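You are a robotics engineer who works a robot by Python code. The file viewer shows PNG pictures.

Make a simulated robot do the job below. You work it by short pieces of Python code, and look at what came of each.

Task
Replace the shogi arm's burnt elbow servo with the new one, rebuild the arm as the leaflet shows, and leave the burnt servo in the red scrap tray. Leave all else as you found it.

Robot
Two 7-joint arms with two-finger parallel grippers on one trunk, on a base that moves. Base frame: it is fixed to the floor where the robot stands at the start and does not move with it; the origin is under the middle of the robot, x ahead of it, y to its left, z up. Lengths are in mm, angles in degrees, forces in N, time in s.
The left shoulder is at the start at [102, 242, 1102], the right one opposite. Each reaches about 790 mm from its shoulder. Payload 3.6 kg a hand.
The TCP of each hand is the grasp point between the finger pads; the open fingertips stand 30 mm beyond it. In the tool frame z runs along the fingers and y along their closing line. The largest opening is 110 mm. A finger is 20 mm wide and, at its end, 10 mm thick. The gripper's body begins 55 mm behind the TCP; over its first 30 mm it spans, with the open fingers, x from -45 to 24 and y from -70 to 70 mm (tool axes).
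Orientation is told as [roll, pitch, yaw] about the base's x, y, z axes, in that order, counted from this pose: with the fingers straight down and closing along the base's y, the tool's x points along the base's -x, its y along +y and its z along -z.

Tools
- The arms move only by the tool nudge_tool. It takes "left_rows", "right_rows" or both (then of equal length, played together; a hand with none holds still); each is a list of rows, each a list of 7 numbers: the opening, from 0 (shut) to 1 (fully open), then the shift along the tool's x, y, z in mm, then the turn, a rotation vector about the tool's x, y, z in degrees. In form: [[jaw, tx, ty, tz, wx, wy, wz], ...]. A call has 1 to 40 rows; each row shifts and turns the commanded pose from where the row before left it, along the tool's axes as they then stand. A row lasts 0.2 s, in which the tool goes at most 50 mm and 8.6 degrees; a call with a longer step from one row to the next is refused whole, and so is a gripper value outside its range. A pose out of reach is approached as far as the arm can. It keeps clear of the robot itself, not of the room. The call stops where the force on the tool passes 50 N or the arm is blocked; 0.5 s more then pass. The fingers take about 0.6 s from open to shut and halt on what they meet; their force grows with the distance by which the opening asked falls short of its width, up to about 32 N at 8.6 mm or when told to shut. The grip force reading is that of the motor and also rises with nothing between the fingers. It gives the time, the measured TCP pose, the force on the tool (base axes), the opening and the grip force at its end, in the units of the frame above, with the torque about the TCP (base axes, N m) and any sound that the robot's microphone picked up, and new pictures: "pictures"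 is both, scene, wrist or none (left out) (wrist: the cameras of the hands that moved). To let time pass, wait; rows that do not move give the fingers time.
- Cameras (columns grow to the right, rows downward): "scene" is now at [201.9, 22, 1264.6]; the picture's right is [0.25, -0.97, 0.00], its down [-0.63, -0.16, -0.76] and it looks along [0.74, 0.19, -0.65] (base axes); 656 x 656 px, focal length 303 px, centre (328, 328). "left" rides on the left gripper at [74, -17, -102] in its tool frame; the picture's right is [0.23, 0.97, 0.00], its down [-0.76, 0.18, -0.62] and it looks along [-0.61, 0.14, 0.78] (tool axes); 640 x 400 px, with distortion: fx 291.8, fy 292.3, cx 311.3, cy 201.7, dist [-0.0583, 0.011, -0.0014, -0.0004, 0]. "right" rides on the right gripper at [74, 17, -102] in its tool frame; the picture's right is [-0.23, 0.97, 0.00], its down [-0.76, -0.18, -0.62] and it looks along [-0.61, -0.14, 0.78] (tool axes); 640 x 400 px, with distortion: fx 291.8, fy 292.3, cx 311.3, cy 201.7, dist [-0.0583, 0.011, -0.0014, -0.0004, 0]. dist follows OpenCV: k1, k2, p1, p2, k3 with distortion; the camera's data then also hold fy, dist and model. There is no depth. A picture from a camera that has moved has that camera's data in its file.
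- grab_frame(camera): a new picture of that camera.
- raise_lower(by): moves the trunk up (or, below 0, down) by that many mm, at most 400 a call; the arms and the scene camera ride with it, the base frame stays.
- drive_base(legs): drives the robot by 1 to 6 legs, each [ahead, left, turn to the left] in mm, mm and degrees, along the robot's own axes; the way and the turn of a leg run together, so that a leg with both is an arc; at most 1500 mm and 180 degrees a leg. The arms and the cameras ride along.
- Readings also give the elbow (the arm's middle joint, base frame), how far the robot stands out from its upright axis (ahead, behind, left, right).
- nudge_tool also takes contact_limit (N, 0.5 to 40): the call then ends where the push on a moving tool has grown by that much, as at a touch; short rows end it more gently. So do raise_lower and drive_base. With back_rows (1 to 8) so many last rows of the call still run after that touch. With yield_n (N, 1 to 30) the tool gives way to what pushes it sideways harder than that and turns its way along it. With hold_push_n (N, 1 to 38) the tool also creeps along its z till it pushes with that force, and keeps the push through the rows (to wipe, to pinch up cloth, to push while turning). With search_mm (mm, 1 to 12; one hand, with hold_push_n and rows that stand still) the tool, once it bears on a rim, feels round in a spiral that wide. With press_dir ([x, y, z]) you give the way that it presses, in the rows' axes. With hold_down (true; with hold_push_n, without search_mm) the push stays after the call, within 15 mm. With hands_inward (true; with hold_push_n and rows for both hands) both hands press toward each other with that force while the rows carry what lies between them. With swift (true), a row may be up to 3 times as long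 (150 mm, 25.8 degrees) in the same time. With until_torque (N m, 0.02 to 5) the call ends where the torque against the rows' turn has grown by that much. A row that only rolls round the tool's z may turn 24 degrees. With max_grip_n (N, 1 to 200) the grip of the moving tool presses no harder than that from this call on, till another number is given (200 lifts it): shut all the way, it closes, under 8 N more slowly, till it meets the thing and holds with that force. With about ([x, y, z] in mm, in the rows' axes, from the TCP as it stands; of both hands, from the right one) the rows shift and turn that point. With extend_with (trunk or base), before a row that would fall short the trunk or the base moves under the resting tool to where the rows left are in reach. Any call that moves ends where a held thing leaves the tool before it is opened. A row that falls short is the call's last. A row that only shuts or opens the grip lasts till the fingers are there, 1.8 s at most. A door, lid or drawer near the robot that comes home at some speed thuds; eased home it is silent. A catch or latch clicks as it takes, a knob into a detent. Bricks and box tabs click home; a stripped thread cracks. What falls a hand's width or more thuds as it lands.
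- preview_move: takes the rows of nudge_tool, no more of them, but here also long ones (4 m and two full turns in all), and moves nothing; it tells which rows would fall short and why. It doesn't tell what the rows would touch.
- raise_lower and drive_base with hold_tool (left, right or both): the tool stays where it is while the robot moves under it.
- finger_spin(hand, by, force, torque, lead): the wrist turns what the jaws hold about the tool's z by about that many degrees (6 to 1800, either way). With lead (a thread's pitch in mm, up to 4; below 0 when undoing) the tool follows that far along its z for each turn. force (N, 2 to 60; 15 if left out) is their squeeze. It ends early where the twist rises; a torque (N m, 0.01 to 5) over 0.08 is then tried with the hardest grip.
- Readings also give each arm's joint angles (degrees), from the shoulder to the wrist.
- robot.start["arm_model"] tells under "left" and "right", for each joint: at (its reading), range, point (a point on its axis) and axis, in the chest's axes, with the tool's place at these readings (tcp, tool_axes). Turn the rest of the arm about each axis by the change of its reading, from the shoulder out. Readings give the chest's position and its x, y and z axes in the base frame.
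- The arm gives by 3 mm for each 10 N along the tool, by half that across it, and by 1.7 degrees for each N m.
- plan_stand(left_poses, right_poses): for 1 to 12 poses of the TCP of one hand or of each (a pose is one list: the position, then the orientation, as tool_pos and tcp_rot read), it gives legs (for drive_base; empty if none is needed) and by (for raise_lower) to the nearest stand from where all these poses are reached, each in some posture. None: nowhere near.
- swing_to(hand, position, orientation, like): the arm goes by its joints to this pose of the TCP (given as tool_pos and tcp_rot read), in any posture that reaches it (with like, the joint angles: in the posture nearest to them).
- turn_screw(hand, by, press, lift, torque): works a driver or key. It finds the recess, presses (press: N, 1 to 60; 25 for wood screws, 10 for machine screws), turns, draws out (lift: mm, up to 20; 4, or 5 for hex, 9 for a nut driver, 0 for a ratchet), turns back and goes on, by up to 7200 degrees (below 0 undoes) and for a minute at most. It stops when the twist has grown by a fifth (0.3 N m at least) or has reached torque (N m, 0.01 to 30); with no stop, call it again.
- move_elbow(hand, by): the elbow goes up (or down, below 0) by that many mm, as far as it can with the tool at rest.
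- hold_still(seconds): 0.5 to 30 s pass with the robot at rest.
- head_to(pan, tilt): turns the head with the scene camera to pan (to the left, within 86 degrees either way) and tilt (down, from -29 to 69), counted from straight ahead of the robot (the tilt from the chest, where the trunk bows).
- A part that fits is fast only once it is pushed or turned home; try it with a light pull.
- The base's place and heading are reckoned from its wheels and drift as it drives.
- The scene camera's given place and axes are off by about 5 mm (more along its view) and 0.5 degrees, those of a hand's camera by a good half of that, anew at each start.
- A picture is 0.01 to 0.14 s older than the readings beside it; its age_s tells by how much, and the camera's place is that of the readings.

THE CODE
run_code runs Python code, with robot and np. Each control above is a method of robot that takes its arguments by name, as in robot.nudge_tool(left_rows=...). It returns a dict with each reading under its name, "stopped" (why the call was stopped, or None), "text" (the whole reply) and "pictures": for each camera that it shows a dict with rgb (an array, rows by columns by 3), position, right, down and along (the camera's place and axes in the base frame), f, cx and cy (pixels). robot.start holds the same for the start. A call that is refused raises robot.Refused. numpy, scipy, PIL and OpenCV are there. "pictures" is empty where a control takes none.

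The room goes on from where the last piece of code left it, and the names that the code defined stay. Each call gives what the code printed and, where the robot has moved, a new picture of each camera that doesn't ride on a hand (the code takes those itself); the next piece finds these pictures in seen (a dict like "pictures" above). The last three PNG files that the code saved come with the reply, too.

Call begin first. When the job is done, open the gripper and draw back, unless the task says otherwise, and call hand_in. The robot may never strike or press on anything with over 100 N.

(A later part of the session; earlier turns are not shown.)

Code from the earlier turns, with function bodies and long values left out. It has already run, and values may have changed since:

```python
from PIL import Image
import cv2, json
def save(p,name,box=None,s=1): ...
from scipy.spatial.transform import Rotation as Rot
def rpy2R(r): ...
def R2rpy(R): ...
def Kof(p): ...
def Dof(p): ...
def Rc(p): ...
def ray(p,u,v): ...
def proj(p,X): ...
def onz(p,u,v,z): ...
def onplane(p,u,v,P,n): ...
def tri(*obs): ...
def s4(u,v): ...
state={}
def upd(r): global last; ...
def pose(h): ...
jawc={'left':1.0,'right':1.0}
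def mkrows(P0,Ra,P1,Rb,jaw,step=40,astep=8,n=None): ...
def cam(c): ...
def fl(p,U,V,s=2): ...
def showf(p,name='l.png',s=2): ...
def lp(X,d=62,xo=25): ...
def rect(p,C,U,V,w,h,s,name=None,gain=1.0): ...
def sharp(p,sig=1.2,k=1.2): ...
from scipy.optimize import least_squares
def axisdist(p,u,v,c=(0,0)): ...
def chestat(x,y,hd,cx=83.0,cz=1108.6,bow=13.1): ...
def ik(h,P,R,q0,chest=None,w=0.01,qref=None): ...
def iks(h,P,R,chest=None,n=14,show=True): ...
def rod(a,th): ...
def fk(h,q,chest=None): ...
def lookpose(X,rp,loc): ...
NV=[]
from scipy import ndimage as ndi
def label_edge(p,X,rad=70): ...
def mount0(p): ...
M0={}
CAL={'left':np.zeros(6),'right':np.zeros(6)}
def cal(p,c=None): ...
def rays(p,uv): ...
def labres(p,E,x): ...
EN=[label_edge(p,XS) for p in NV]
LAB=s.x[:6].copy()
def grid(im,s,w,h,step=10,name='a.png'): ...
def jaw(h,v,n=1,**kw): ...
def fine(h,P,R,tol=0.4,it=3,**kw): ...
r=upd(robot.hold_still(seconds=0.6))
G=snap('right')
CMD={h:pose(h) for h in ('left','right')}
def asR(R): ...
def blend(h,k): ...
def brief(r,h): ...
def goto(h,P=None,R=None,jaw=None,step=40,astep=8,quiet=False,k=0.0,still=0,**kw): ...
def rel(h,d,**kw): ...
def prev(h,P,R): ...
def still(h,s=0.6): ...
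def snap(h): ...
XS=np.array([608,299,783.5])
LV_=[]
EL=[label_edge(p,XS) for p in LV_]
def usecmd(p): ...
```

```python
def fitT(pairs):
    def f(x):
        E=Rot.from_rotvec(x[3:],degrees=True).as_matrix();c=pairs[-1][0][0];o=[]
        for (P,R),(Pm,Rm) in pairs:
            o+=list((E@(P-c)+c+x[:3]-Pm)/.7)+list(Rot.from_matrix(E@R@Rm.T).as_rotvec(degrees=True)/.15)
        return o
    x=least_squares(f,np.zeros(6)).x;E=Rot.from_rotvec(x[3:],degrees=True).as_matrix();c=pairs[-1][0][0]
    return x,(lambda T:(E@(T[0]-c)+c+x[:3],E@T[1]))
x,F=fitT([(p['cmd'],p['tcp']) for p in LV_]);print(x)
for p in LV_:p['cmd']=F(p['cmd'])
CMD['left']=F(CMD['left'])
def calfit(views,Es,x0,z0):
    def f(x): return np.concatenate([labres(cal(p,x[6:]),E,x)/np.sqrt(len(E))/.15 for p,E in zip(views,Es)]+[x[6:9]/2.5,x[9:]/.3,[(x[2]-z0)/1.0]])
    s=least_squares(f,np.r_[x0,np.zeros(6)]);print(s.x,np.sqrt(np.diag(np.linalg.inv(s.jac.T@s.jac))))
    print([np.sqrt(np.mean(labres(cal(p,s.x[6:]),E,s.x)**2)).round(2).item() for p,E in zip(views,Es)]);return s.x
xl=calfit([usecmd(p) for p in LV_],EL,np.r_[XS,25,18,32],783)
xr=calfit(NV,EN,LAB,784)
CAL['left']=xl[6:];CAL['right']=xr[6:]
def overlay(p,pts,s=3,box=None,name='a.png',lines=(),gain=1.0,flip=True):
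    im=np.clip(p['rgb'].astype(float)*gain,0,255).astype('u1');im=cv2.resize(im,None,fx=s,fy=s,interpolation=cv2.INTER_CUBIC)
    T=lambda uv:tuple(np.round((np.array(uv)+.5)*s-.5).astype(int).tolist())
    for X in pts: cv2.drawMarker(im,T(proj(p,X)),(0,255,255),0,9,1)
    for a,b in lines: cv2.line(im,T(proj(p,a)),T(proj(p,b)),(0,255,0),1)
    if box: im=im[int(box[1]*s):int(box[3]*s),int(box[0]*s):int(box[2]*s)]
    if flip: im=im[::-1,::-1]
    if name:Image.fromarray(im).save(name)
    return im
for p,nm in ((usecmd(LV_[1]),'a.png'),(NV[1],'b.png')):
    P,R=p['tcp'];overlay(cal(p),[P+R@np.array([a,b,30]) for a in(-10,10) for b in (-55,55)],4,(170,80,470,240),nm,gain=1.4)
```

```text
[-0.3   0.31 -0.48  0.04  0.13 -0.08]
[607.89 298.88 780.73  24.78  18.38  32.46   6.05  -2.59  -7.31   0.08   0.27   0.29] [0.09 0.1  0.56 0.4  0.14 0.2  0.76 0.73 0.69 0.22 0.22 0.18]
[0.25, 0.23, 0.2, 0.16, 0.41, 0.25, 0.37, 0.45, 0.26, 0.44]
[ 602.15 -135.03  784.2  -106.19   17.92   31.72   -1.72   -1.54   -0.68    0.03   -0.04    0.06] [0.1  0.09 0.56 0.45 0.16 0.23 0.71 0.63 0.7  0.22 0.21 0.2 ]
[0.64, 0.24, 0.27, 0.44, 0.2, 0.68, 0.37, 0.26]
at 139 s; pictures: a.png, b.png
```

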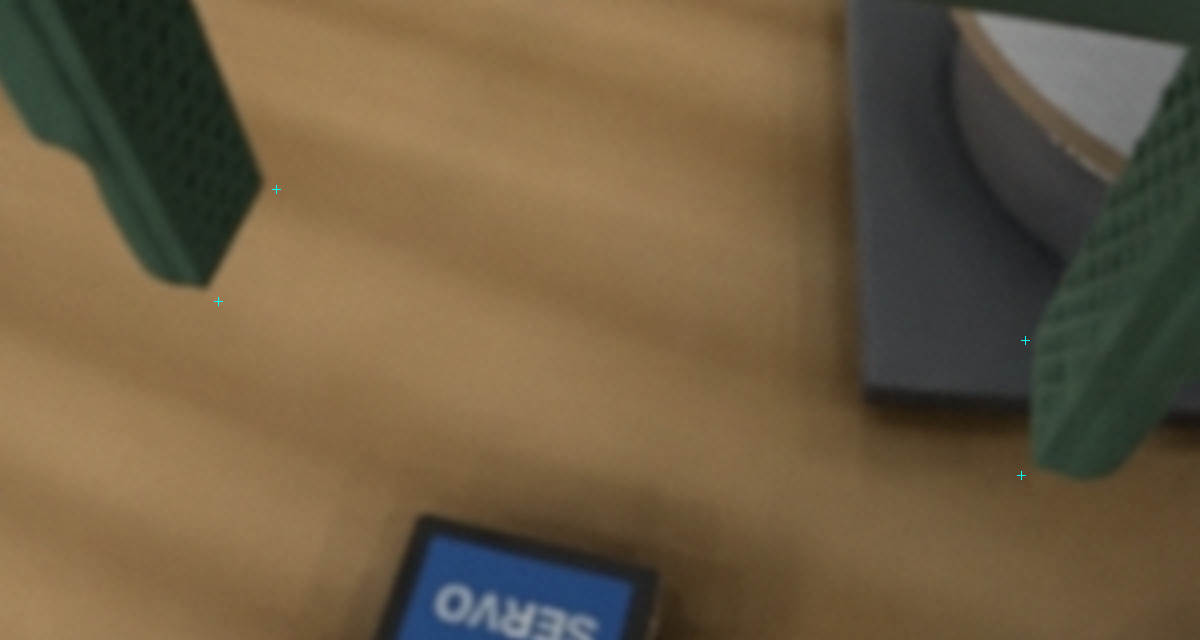

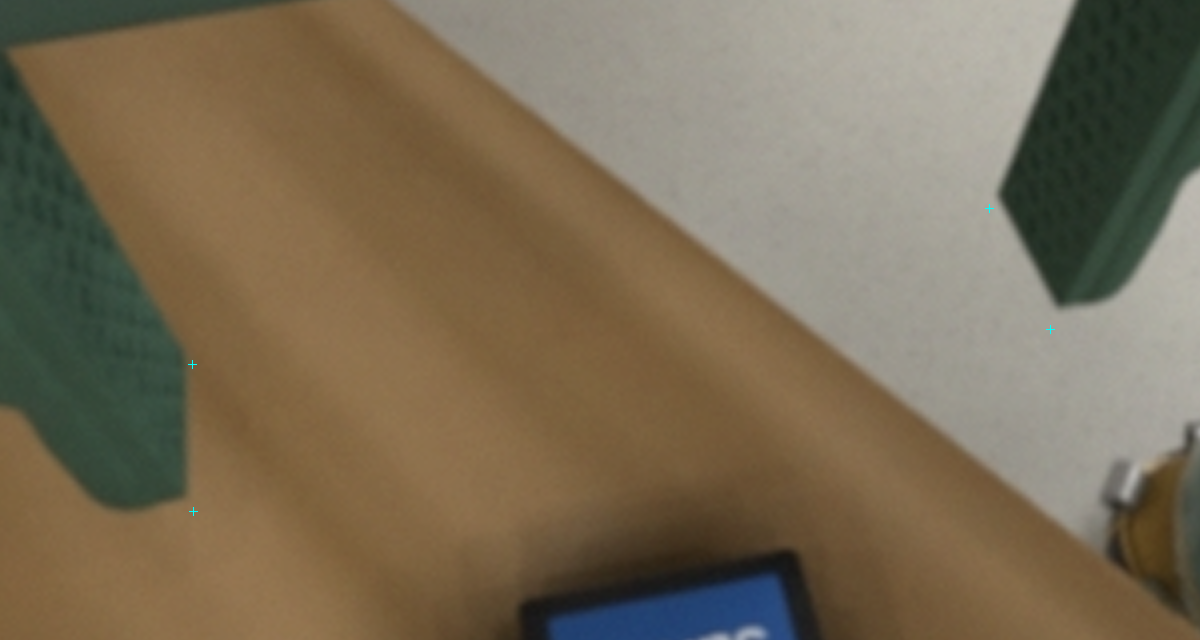

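```python
cv=lambda U,V:(170+(1199-U+.5)/4-.5,80+(639-V+.5)/4-.5)
FT={'left':[((-1,1),cv(263,184)),((1,1),cv(206,289)),((-1,-1),cv(1037,338)),((1,-1),cv(1035,466))],
    'right':[((-1,1),cv(185,352)),((1,1),cv(186,495)),((-1,-1),cv(999,194)),((1,-1),cv(1059,307))]}
LVc=[usecmd(p) for p in LV_]
def f(x):
    cl,cr=x[:6],x[6:12];ll=np.r_[x[12:16],x[20:22]];lr=np.r_[x[16:20],x[20:22]];a,g,b=x[22:25];o=[]
    o+=[labres(cal(p,cl),E,ll)/np.sqrt(len(E))/.15 for p,E in zip(LVc,EL)]
    o+=[labres(cal(p,cr),E,lr)/np.sqrt(len(E))/.25 for p,E in zip(NV,EN)]
    for h,p,c in (('left',LVc[0],cl),('right',NV[0],cr)):
        P,R=p['tcp'];q=cal(p,c)
        for (sx,sy),uv in FT[h]: o.append((proj(q,P+R@np.array([sx*a,sy*g,b]))-uv)/.7)
    o+=[cl[:3]/4,cl[3:]/.3,cr[:3]/4,cr[3:]/.3,[(ll[2]-lr[2]+1)/1,(a-10)/1,(g-55)/.7,(b-30)/1.5]]
    return np.concatenate(o)
s=least_squares(f,np.r_[xl[6:],xr[6:],xl[:4],xr[:4],18,32,10,55,30]);x=s.x
print(x[:6],x[6:12],x[12:16],x[16:20],x[20:],sep='\n');print(np.sqrt(np.diag(np.linalg.inv(s.jac.T@s.jac))));print(s.fun[-32:])
CAL['left']=x[:6].copy();CAL['right']=x[6:12].copy();NEWL=x[12:16].copy()
```

```text
[ 5.58 -2.58 -7.04 -0.04  0.26  0.23]
[-0.9  -0.7  -0.98 -0.07  0.13  0.06]
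[607.9  298.88 780.44  24.73]
[ 602.3  -135.04  781.84 -106.34]
[18.32 32.36  9.51 55.96 28.07]
[0.71 0.71 0.62 0.22 0.21 0.13 0.73 0.76 0.73 0.25 0.25 0.14 0.09 0.09 0.56 0.37 0.16 0.14 0.64 0.66 0.12 0.18 0.15 0.25 0.56]
[-0.61  0.72 -0.67 -0.02  0.05  0.67  0.47 -0.08  0.5  -0.84  0.86  0.37  0.19 -0.39  0.34 -0.68  1.39 -0.65 -1.76 -0.15  0.87  0.76 -0.23 -0.17
 -0.25 -0.24  0.44  0.21 -0.39 -0.49  1.37 -1.29]
at 139 s; pictures: none, as the robot has not moved
```

```python
KF={h:np.diag([.3**2]*3+[.06**2]*3) if h=='left' else np.diag([.6**2]*3+[.15**2]*3) for h in ('left','right')}
KP={h:CMD[h][0].copy() for h in KF};lastmeas={h:None for h in KF}
def kf(h):
    Pm,Rm=pose(h)
    if lastmeas[h] is not None and np.allclose(lastmeas[h],Pm): return
    lastmeas[h]=Pm.copy();P,R=CMD[h];d=P-KP[h];KP[h]=P.copy()
    A=np.eye(6);A[:3,3:]=-np.radians(1)*np.array([[0,-d[2],d[1]],[d[2],0,-d[0]],[-d[1],d[0],0]])
    C=A@KF[h]@A.T+np.diag([.03**2]*3+[.005**2]*3)
    z=np.r_[Pm-P,Rot.from_matrix(Rm@R.T).as_rotvec(degrees=True)]
    K=C@np.linalg.inv(C+np.diag([.7**2]*3+[.15**2]*3));x=K@z;KF[h]=(np.eye(6)-K)@C
    CMD[h]=(P+x[:3],Rot.from_rotvec(x[3:],degrees=True).as_matrix()@R)
def view(h,filt=True):
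    upd(robot.hold_still(seconds=0.6))
    if filt: kf(h)
    p=cam(h);p['meas']=pose(h);p['tcp']=CMD[h];p['hand']=h;p['gap']=state[h+'_finger_gap'];return cal(p)
YAW=33.7
def setframe(O_,yaw):
    global O,Un,Nn,Zn,YAW,FR
    O=np.array(O_,float);YAW=yaw;t=np.radians(yaw);Nn=np.array([np.cos(t),np.sin(t),0]);Un=np.array([np.sin(t),-np.cos(t),0]);Zn=np.array([0,0,1.]);FR=np.array([Un,Nn,Zn])
def W(u,n,z): return O+np.array([u,n,z])@FR
def Lc(X): return (np.array(X)-O)@FR.T
setframe([783,262,967],33.7)
goto('left',[600,330,1060],[0,0,20])
goto('left',W(0,-15,75),[0,0,YAW]);E1=view('left');showf(E1,'a.png')
goto('left',W(0,25,75),[0,0,YAW]);E2=view('left')
goto('left',W(0,-70,50),[0,-40,YAW]);E3=view('left');showf(E3,'b.png')
goto('left',W(-10,0,85),[0,0,YAW-45],quiet=True)
goto('left',W(-5,15,75),[0,0,YAW-90]);E4=view('left');showf(E4,'c.png')
print(state['left_joint angles'])
```

```text
t 140.9 left pos [598.8, 329.8, 1060.2] rot [-0.1, -0.1, 20.0] dev [-1.2 -0.2  0.2] F [1.0, -0.1, -0.2] T [0.0, 0.0, -0.01] gap 109.9 gf 0.0 
t 143.0 left pos [768.2, 254.5, 1043.6] rot [-0.1, 0.0, 33.8] dev [-2.3  0.8  1.6] F [0.5, 1.0, 1.4] T [0.0, 0.01, -0.02] gap 109.9 gf 0.1 
t 144.5 left pos [803.4, 275.7, 1043.9] rot [-0.1, 0.2, 33.8] dev [-0.4 -0.2  1.9] F [0.1, 0.4, 0.1] T [-0.01, -0.03, 0.02] gap 109.9 gf 0.0 
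t 146.6 left pos [724.5, 223.4, 1017.2] rot [0.1, -40.0, 33.6] dev [-0.3  0.2  0.2] F [-0.3, 0.2, -0.3] T [0.01, 0.0, 0.05] gap 109.9 gf 0.0 
t 151.2 left pos [791.8, 275.5, 1042.0] rot [-0.3, -0.2, -56.4] dev [-0.9  1.   0. ] F [0.6, -0.5, -0.8] T [0.0, -0.01, 0.04] gap 109.9 gf 0.0 
[112.0, 9.7, -80.4, 56.7, 139.5, -131.2, 24.9]
at 152 s; pictures: scene, a.png, b.png, c.png
```

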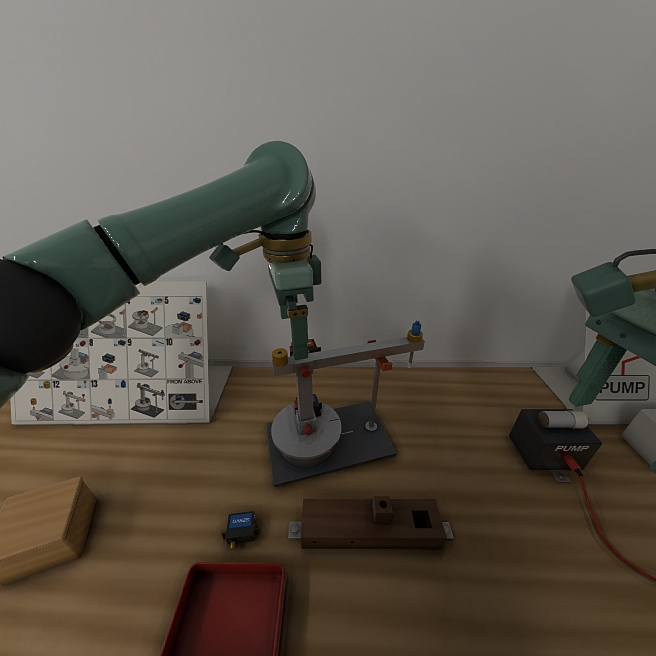

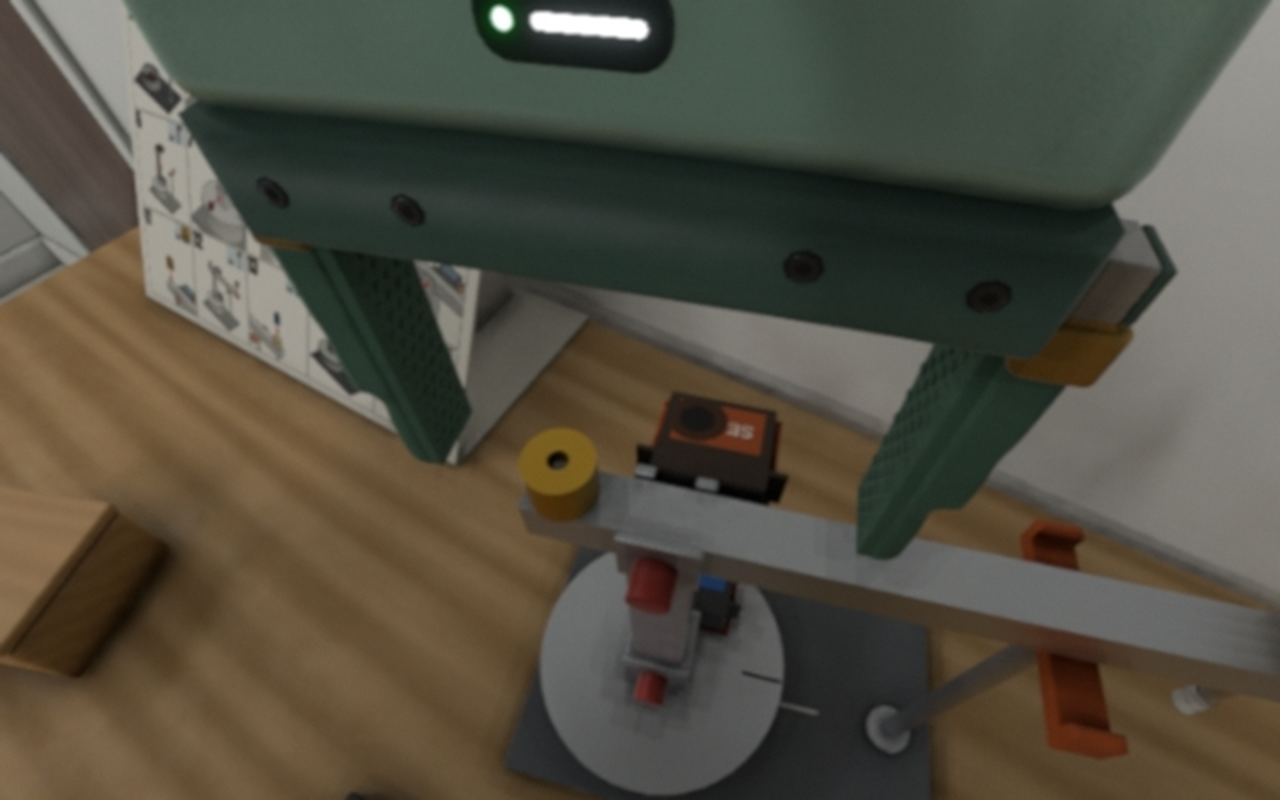

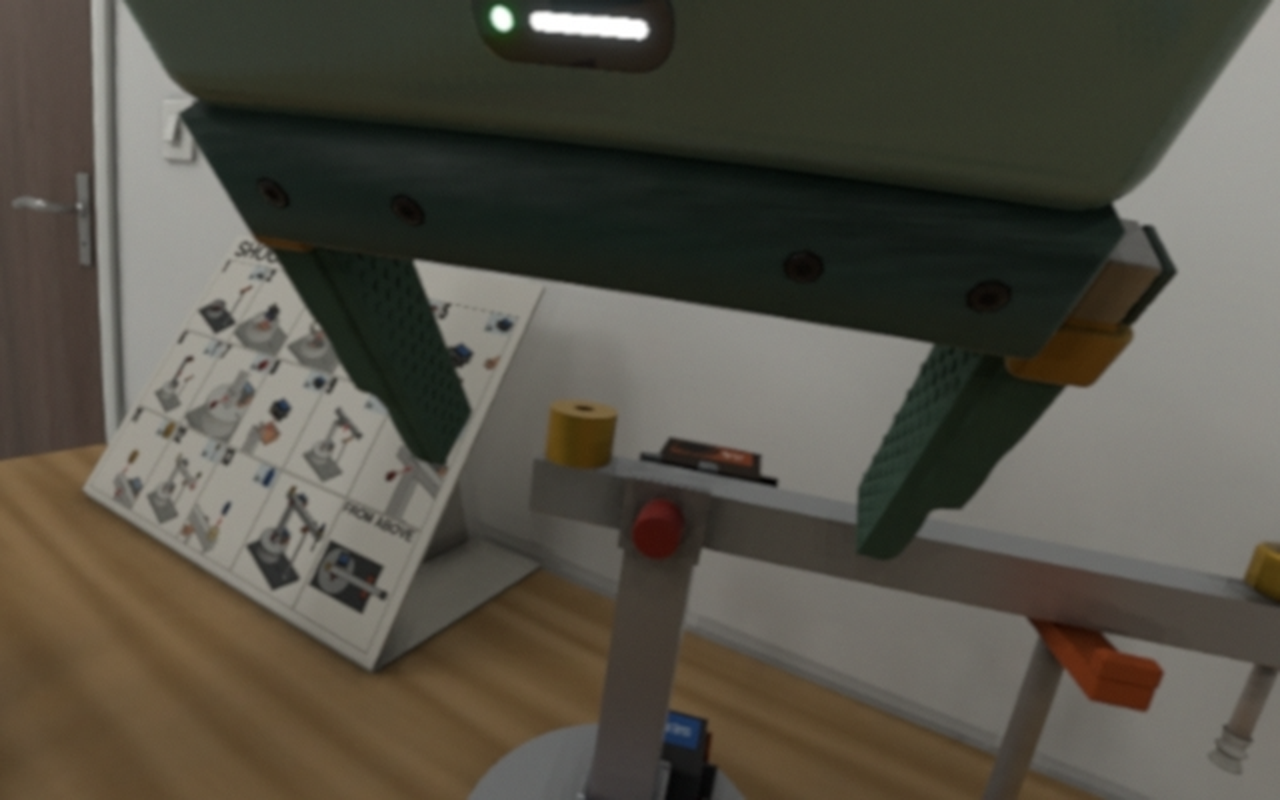

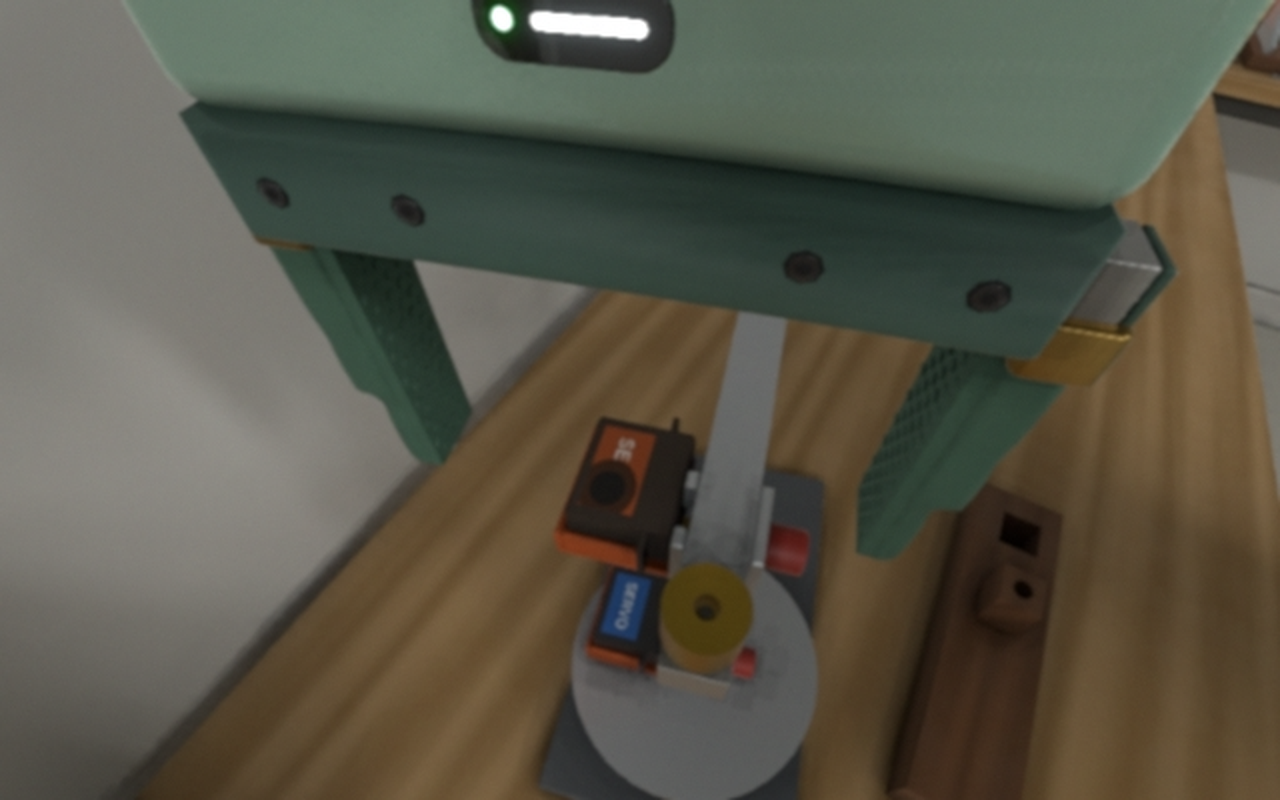

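```python
goto('left',W(-40,15,80),[0,-30,YAW-90],quiet=True)
goto('left',W(-65,15,55),[0,-45,YAW-90]);E5=view('left');showf(E5,'c.png')
for nm,ob in dict(cw=[fl(E1,558,459),fl(E3,583,408),fl(E4,707,606)],pin=[fl(E1,649,594),fl(E3,656,536)],burn=[fl(E1,699,417),fl(E4,608,487)]).items():
    X,e=tri(*ob);print(nm,X,Lc(X),e)
def rv(p,c,pl,w,h,s,gain=1.3,step=10,sh=True):
    ax={'un':(Un,Nn),'uz':(Un,Zn),'nz':(-Nn,Zn)}[pl]
    return grid(rect(sharp(p,1.2,.7) if sh else p,W(*c),ax[0],ax[1],w,h,s,gain=gain),s,w,h,step,None)
def out(ims,name='a.png',cols=None):
    cols=cols or len(ims)
    while len(ims)%cols: ims.append(np.zeros_like(ims[0]))
    Image.fromarray(np.vstack([np.hstack(ims[i:i+cols]) for i in range(0,len(ims),cols)])).save(name)
out([rv(E2,(0,10,10),'un',100,110,7),rv(E4,(0,10,10),'un',100,110,7)])
```

```text
t 154.0 left pos [758.9, 324.3, 1022.2] rot [0.0, -45.1, -56.3] dev [-0.5 -0.1  0.2] F [0.4, -0.1, 1.5] T [-0.02, 0.04, -0.02] gap 109.9 gf 0.1 
cw [759.54 284.34 999.15] [-31.61  -7.13  32.15] [0.42, 0.99, 0.6]
pin [759.   242.45 968.77] [  2.95 -30.82   1.77] [0.37, 0.37]
burn [813.24 274.09 981.27] [ 6.72 31.86 14.27] [0.22, 0.22]
at 155 s; pictures: scene, c.png, a.png
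```

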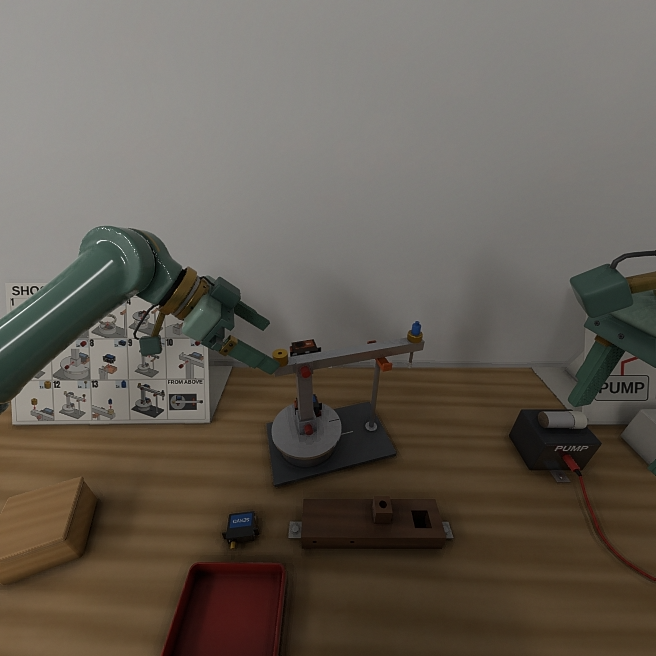

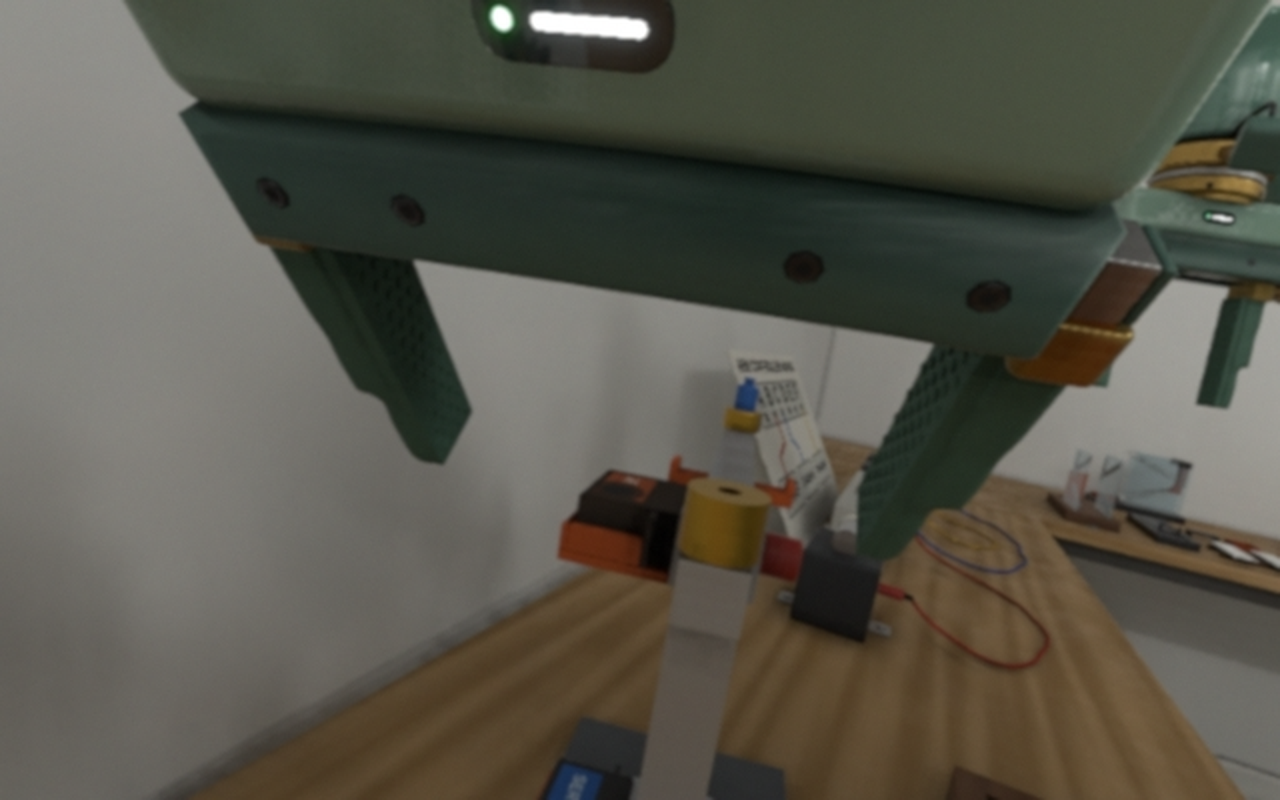

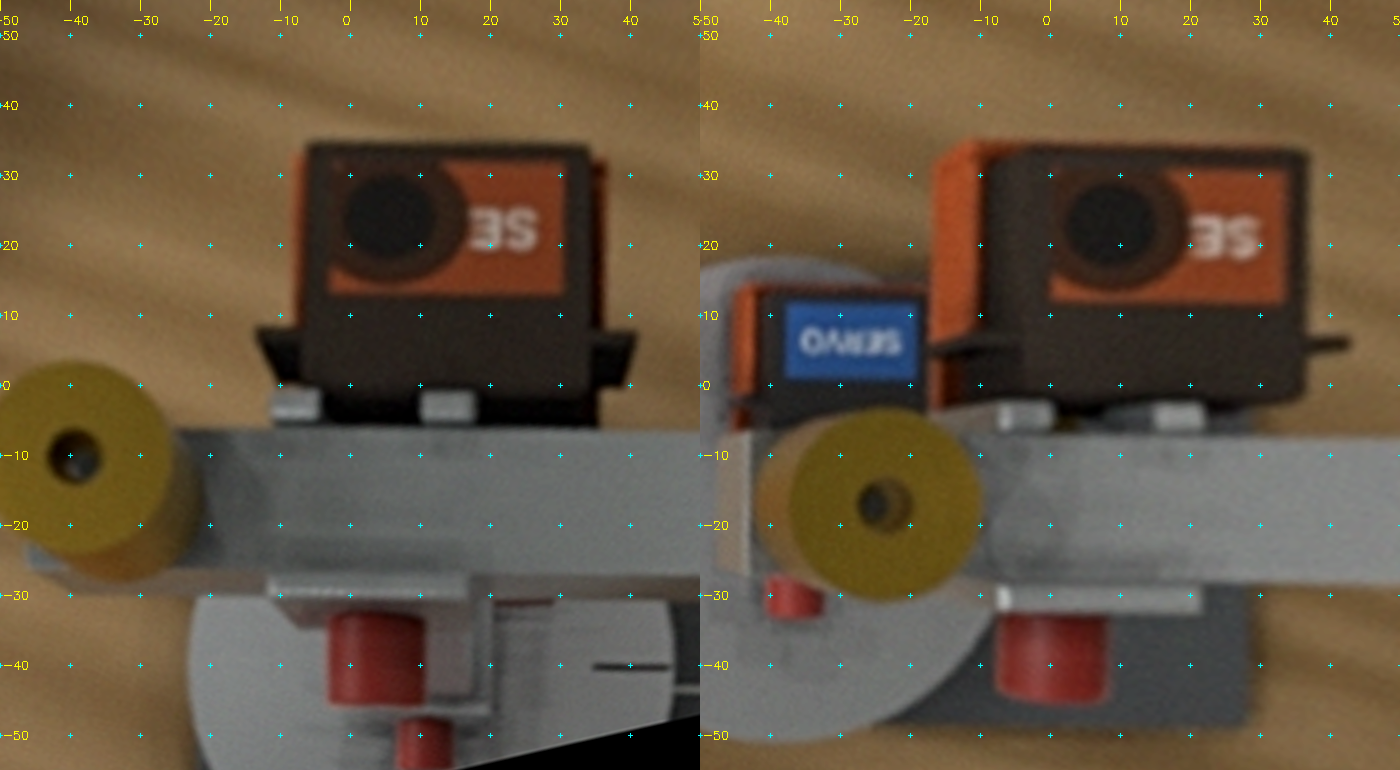

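```python
setframe(W(3.3,-7.3,2.5),33.7);print(O)
out([rv(E2,(0,0,11.5),'un',100,100,6.5),rv(E4,(0,0,11.5),'un',100,100,6.5),rv(E3,(0,-14.5,0),'uz',100,100,6.5,gain=1.8),rv(E5,(-12,0,0),'nz',100,100,6.5,gain=1.6)],'a.png',2)
out([rv(E1,(80,0,11.5),'un',260,50,5),rv(E4,(80,0,11.5),'un',260,50,5),rv(E3,(80,-10,0),'uz',260,50,5,gain=1.7)],'b.png',1)
```

```text
[778.76 255.2  969.5 ]
at 155 s; pictures: a.png, b.png
```

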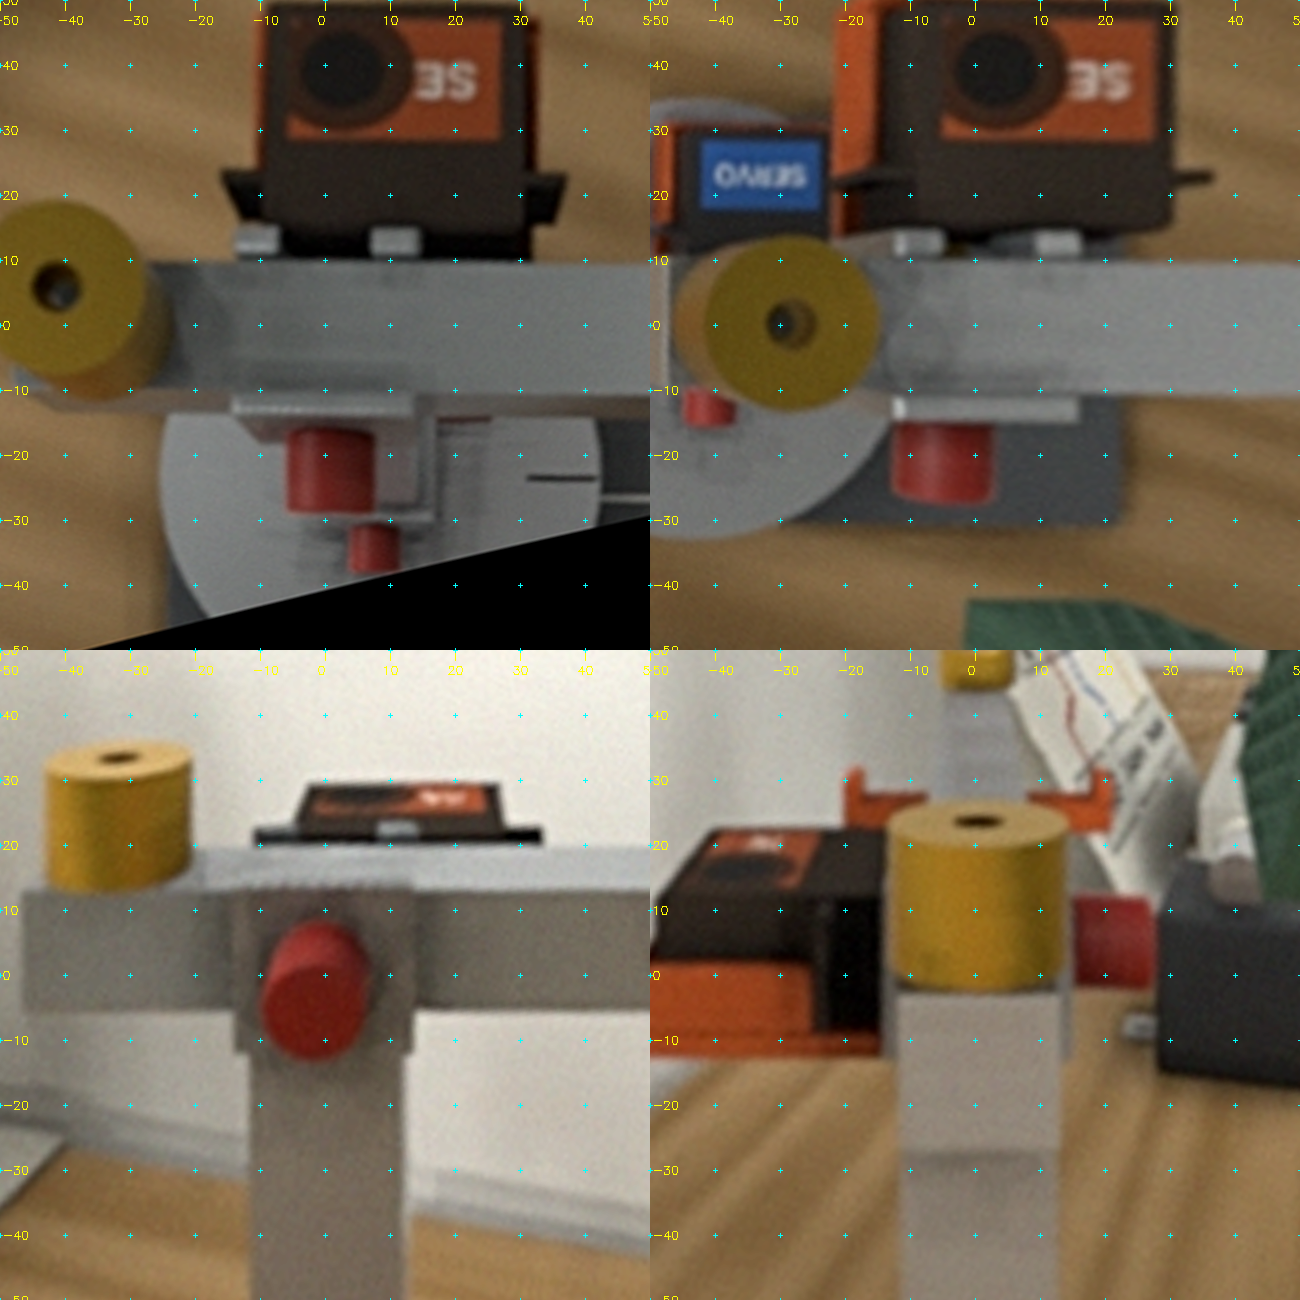

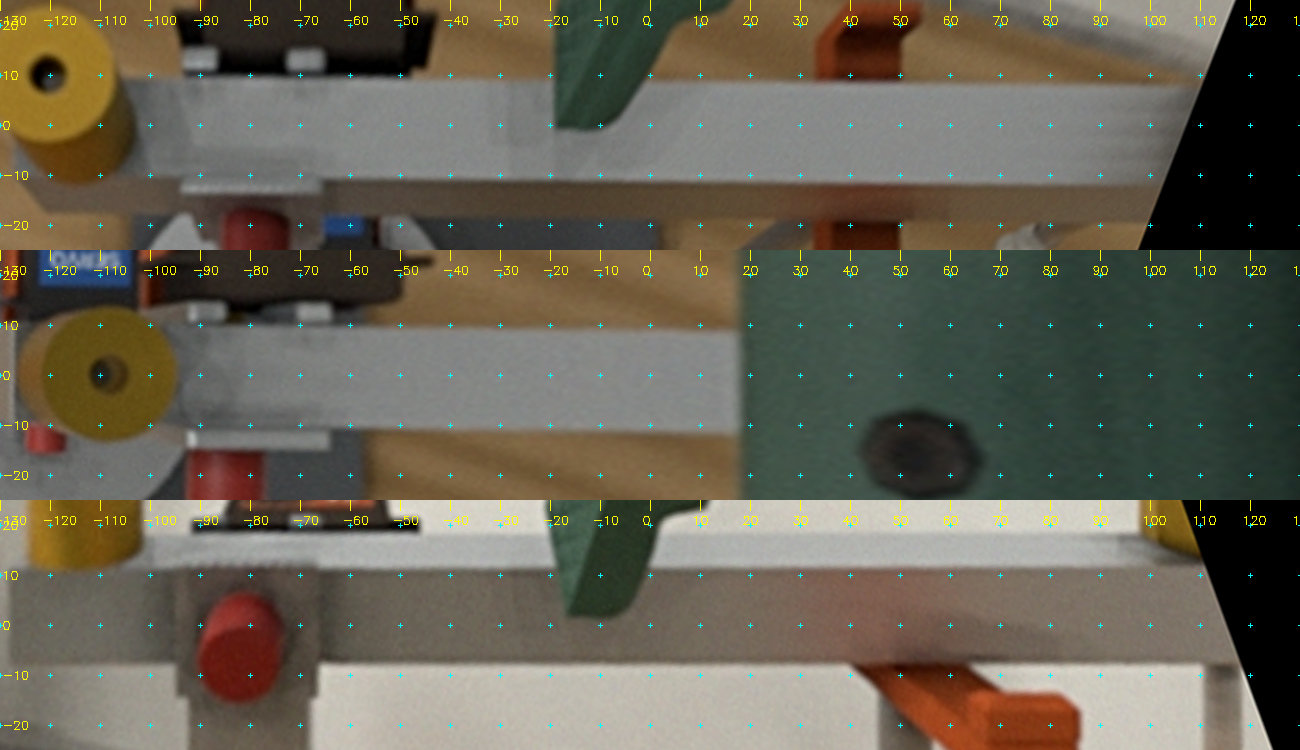

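```python
setframe(W(0,-.3,2),33.25);print(O)
goto('left',W(-60,-60,100),[0,-20,-30],quiet=True)
goto('left',[610,230,1000],[0,0,18],quiet=True)
XH=np.array([609,183,779.])
J=[]
for rp,loc in [([0,0,18],[-15,0,75]),([0,-25,18],[0,20,75]),([0,-20,-15],[0,0,80])]:
    P,R=lookpose(XH,rp,loc);prev('left',P,R)
P,R=lookpose(XH,[0,0,18],[-15,0,75]);goto('left',P,R);J.append(view('left'));showf(J[0],'a.png')
```

```text
[778.51 255.04 971.5 ]
every row is in reach
every row is in reach
every row is in reach
t 159.2 left pos [593.7, 178.1, 853.3] rot [0.1, -0.2, 18.0] dev [-1.  -0.3 -0.7] F [-0.5, 0.1, 0.1] T [0.01, 0.03, 0.02] gap 109.9 gf 0.0
at 160 s; pictures: scene, a.png
```

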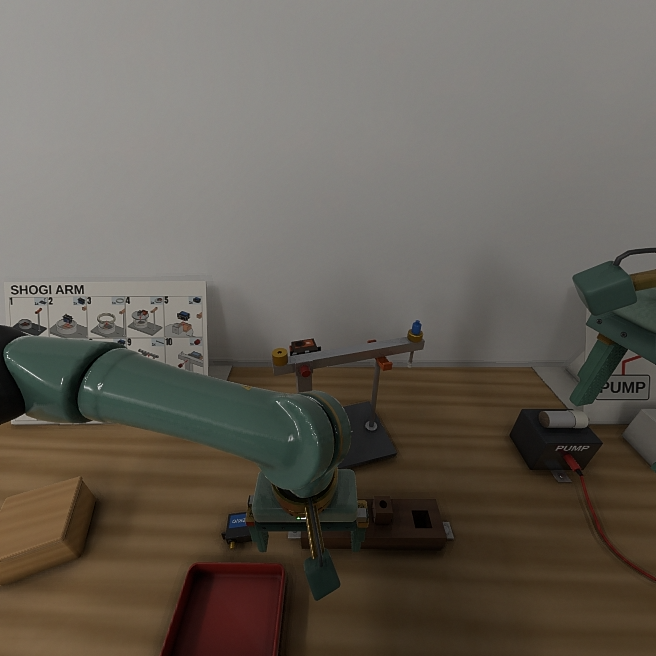

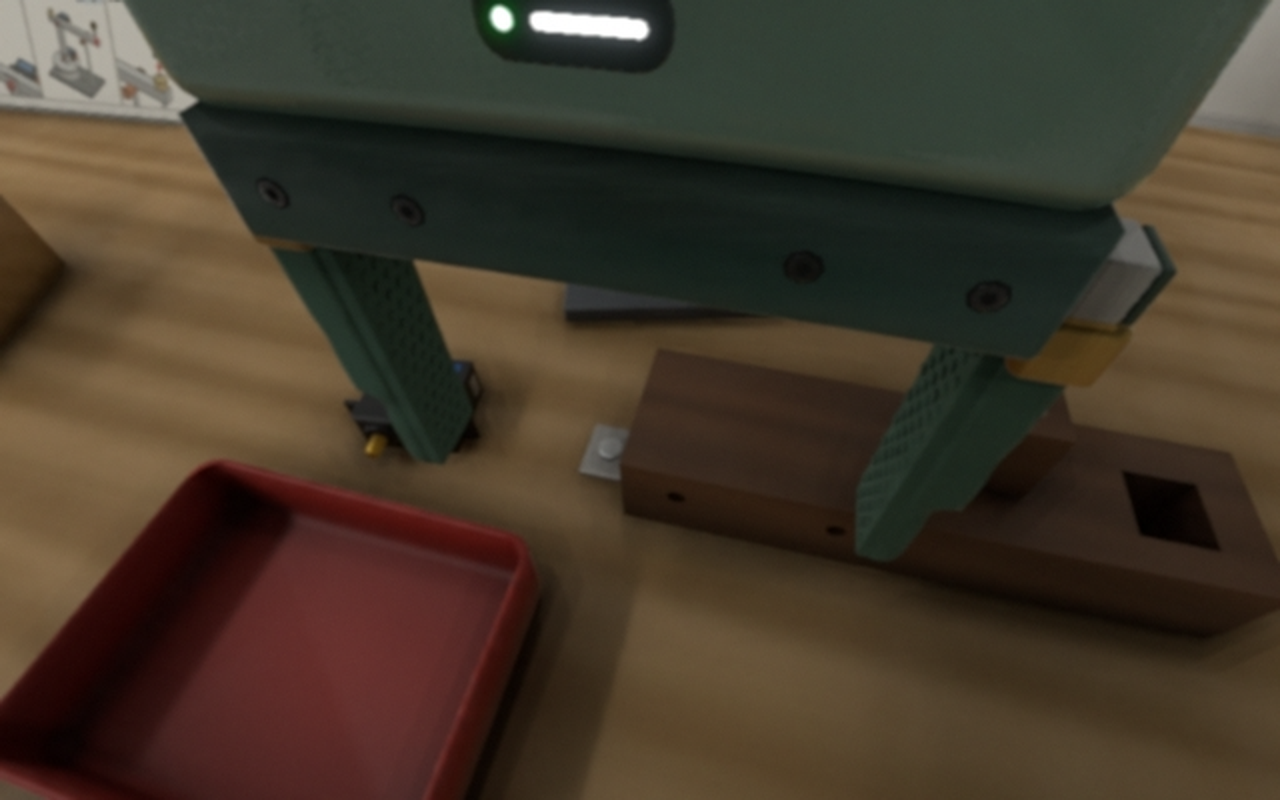

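```python
XH=np.array([627,130,779.])
for rp,loc in [([0,0,18],[-25,0,70]),([0,-30,18],[0,10,70]),([0,-15,-15],[-10,0,75])]:
    P,R=lookpose(XH,rp,loc);goto('left',P,R);J.append(view('left'))
def darkc(p,X,rad=9):
    u,v=proj(p,X);u=int(round(u));v=int(round(v));a=p['rgb'][v-rad:v+rad+1,u-rad:u+rad+1].astype(float).sum(2)
    a=cv2.GaussianBlur(a,(0,0),.7);m=np.median(a);w=np.clip(m-a-(m-a.min())*.45,0,None)
    lab,_=ndi.label(w>0);w*=lab==lab[np.unravel_index(a.argmin(),a.shape)]
    cy,cx=ndi.center_of_mass(w);return (p,u-rad+cx,v-rad+cy)
X2,e=tri(*[darkc(p,XH) for p in J[1:]]);print(X2,e)
X1,e=tri(*[darkc(p,[609,183,779]) for p in (J[0],J[3])]);print(X1,e)
d=X2-X1;print(np.degrees(np.arctan2(d[1],d[0]))+90)
t=np.radians(18);nj=np.array([np.cos(t),np.sin(t),0]);uj=np.array([np.sin(t),-np.cos(t),0])
out([grid(rect(J[2],X2,uj,Zn,100,50,12,gain=2),12,100,50,10,None),grid(rect(J[0],X2+uj*30+[0,0,12],uj,nj,240,80,5,gain=1.6),5,240,80,10,None)],'a.png',1) if False else None
Image.fromarray(np.vstack([grid(rect(J[2],X2,uj,Zn,100,50,12,gain=2),12,100,50,10,None),grid(rect(J[0],X2+uj*30+[0,0,12],uj,nj,240,80,5,gain=1.6),5,240,80,10,None)])).save('a.png')
```

```text
t 160.8 left pos [602.8, 123.1, 849.2] rot [0.1, -0.2, 18.0] dev [-0.4  0.8  0.2] F [0.0, 0.2, -0.2] T [-0.01, -0.01, 0.0] gap 109.9 gf 0.1 
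t 163.3 left pos [597.4, 110.0, 839.5] rot [0.0, -30.0, 17.8] dev [ 0.6  0.3 -0.1] F [0.2, -0.3, 0.5] T [0.0, 0.03, 0.01] gap 109.9 gf 0.1 
t 165.4 left pos [601.3, 137.4, 848.2] rot [0.0, -14.9, -15.2] dev [ 2.4 -0.1 -0.7] F [1.0, 0.0, 0.5] T [0.01, 0.0, 0.01] gap 109.9 gf 0.0 
[630.87 127.29 783.4 ] [0.37, 0.32, 0.1]
[615.43 181.03 779.76] [0.15, 0.15]
16.032268094759104
at 166 s; pictures: scene, a.png
```

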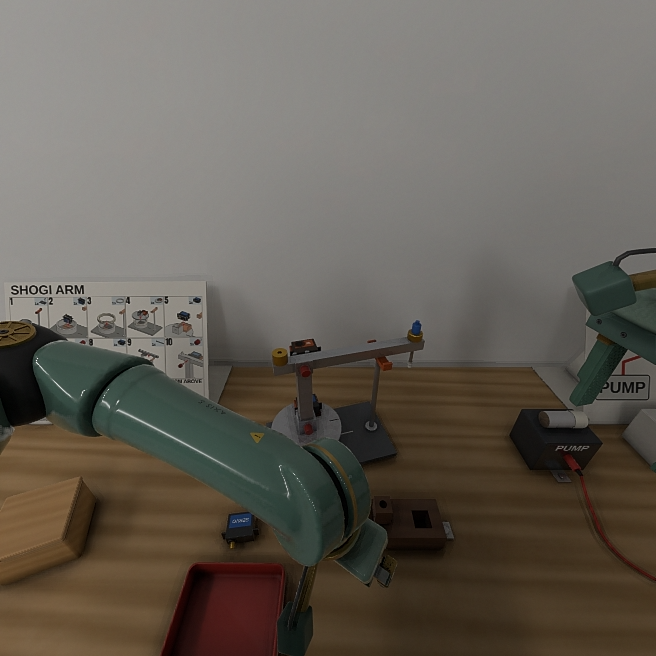

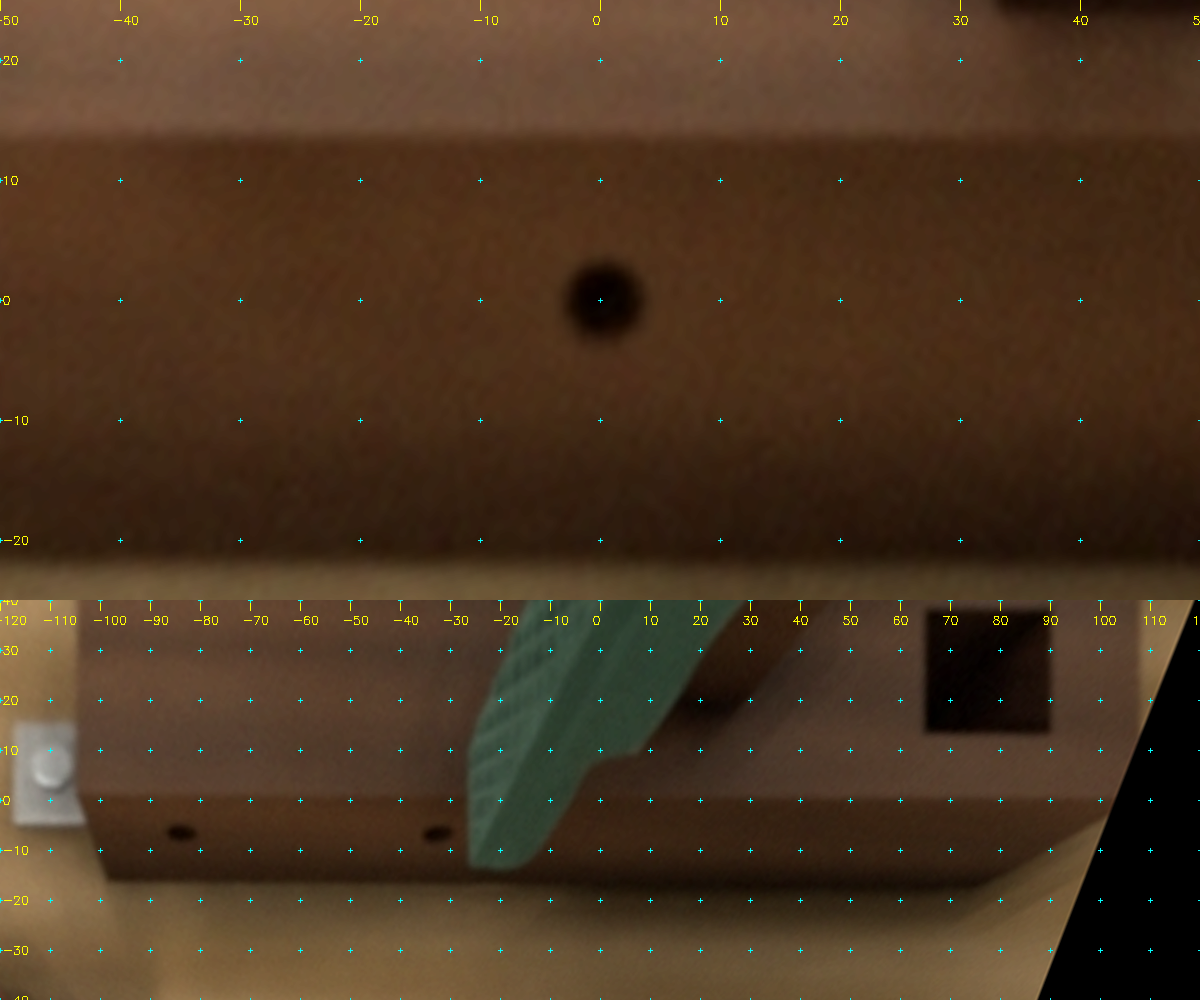

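```python
XH2=X2.copy();JY=17.7;t=np.radians(JY);nj=np.array([np.cos(t),np.sin(t),0]);uj=np.array([np.sin(t),-np.cos(t),0])
goto('left',[610,180,1000],[0,0,25],quiet=True)
goto('left',W(0,-70,70),[0,0,YAW],jaw=0.32,quiet=True);view('left')
goto('left',W(0,-26,55),[0,0,YAW]);P1=view('left')
goto('left',W(0,-26,22),step=8);P2=view('left');still('left')
def crop(p,box=(220,110,420,250),s=6,gain=1.3,name=None):
    a=sharp(p,1.2,.6)['rgb'][box[1]:box[3],box[0]:box[2]][::-1,::-1]
    im=np.clip(cv2.resize(a,None,fx=s,fy=s,interpolation=cv2.INTER_CUBIC)*float(gain),0,255).astype('u1')
    if name:Image.fromarray(im).save(name)
    return im
crop(P2,name='a.png');
out([rv(P1,(0,-20,0),'un',60,60,10,step=5),rv(P2,(0,-20,0),'un',60,60,10,step=5)],'b.png')
```

```text
t 171.1 left pos [757.9, 241.8, 1026.1] rot [0.1, 0.0, 33.4] dev [ 1.1  1.  -0.4] F [0.4, -0.6, -0.2] T [-0.04, 0.0, 0.0] gap 35.3 gf 0.0 
t 173.0 left pos [757.8, 240.6, 994.6] rot [0.1, -0.1, 33.3] dev [ 1.  -0.2  1.1] F [-0.6, -0.5, 0.5] T [-0.01, -0.01, -0.03] gap 35.3 gf 0.0 
t 174.2 left pos [757.7, 240.6, 994.8] rot [0.0, 0.0, 33.4] dev [ 0.9 -0.2  1.2] F [-0.18, -0.14, -0.3] T [0.0, 0.0, -0.02] gap 35.3 gf 0.1
at 174 s; pictures: scene, a.png, b.png
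```

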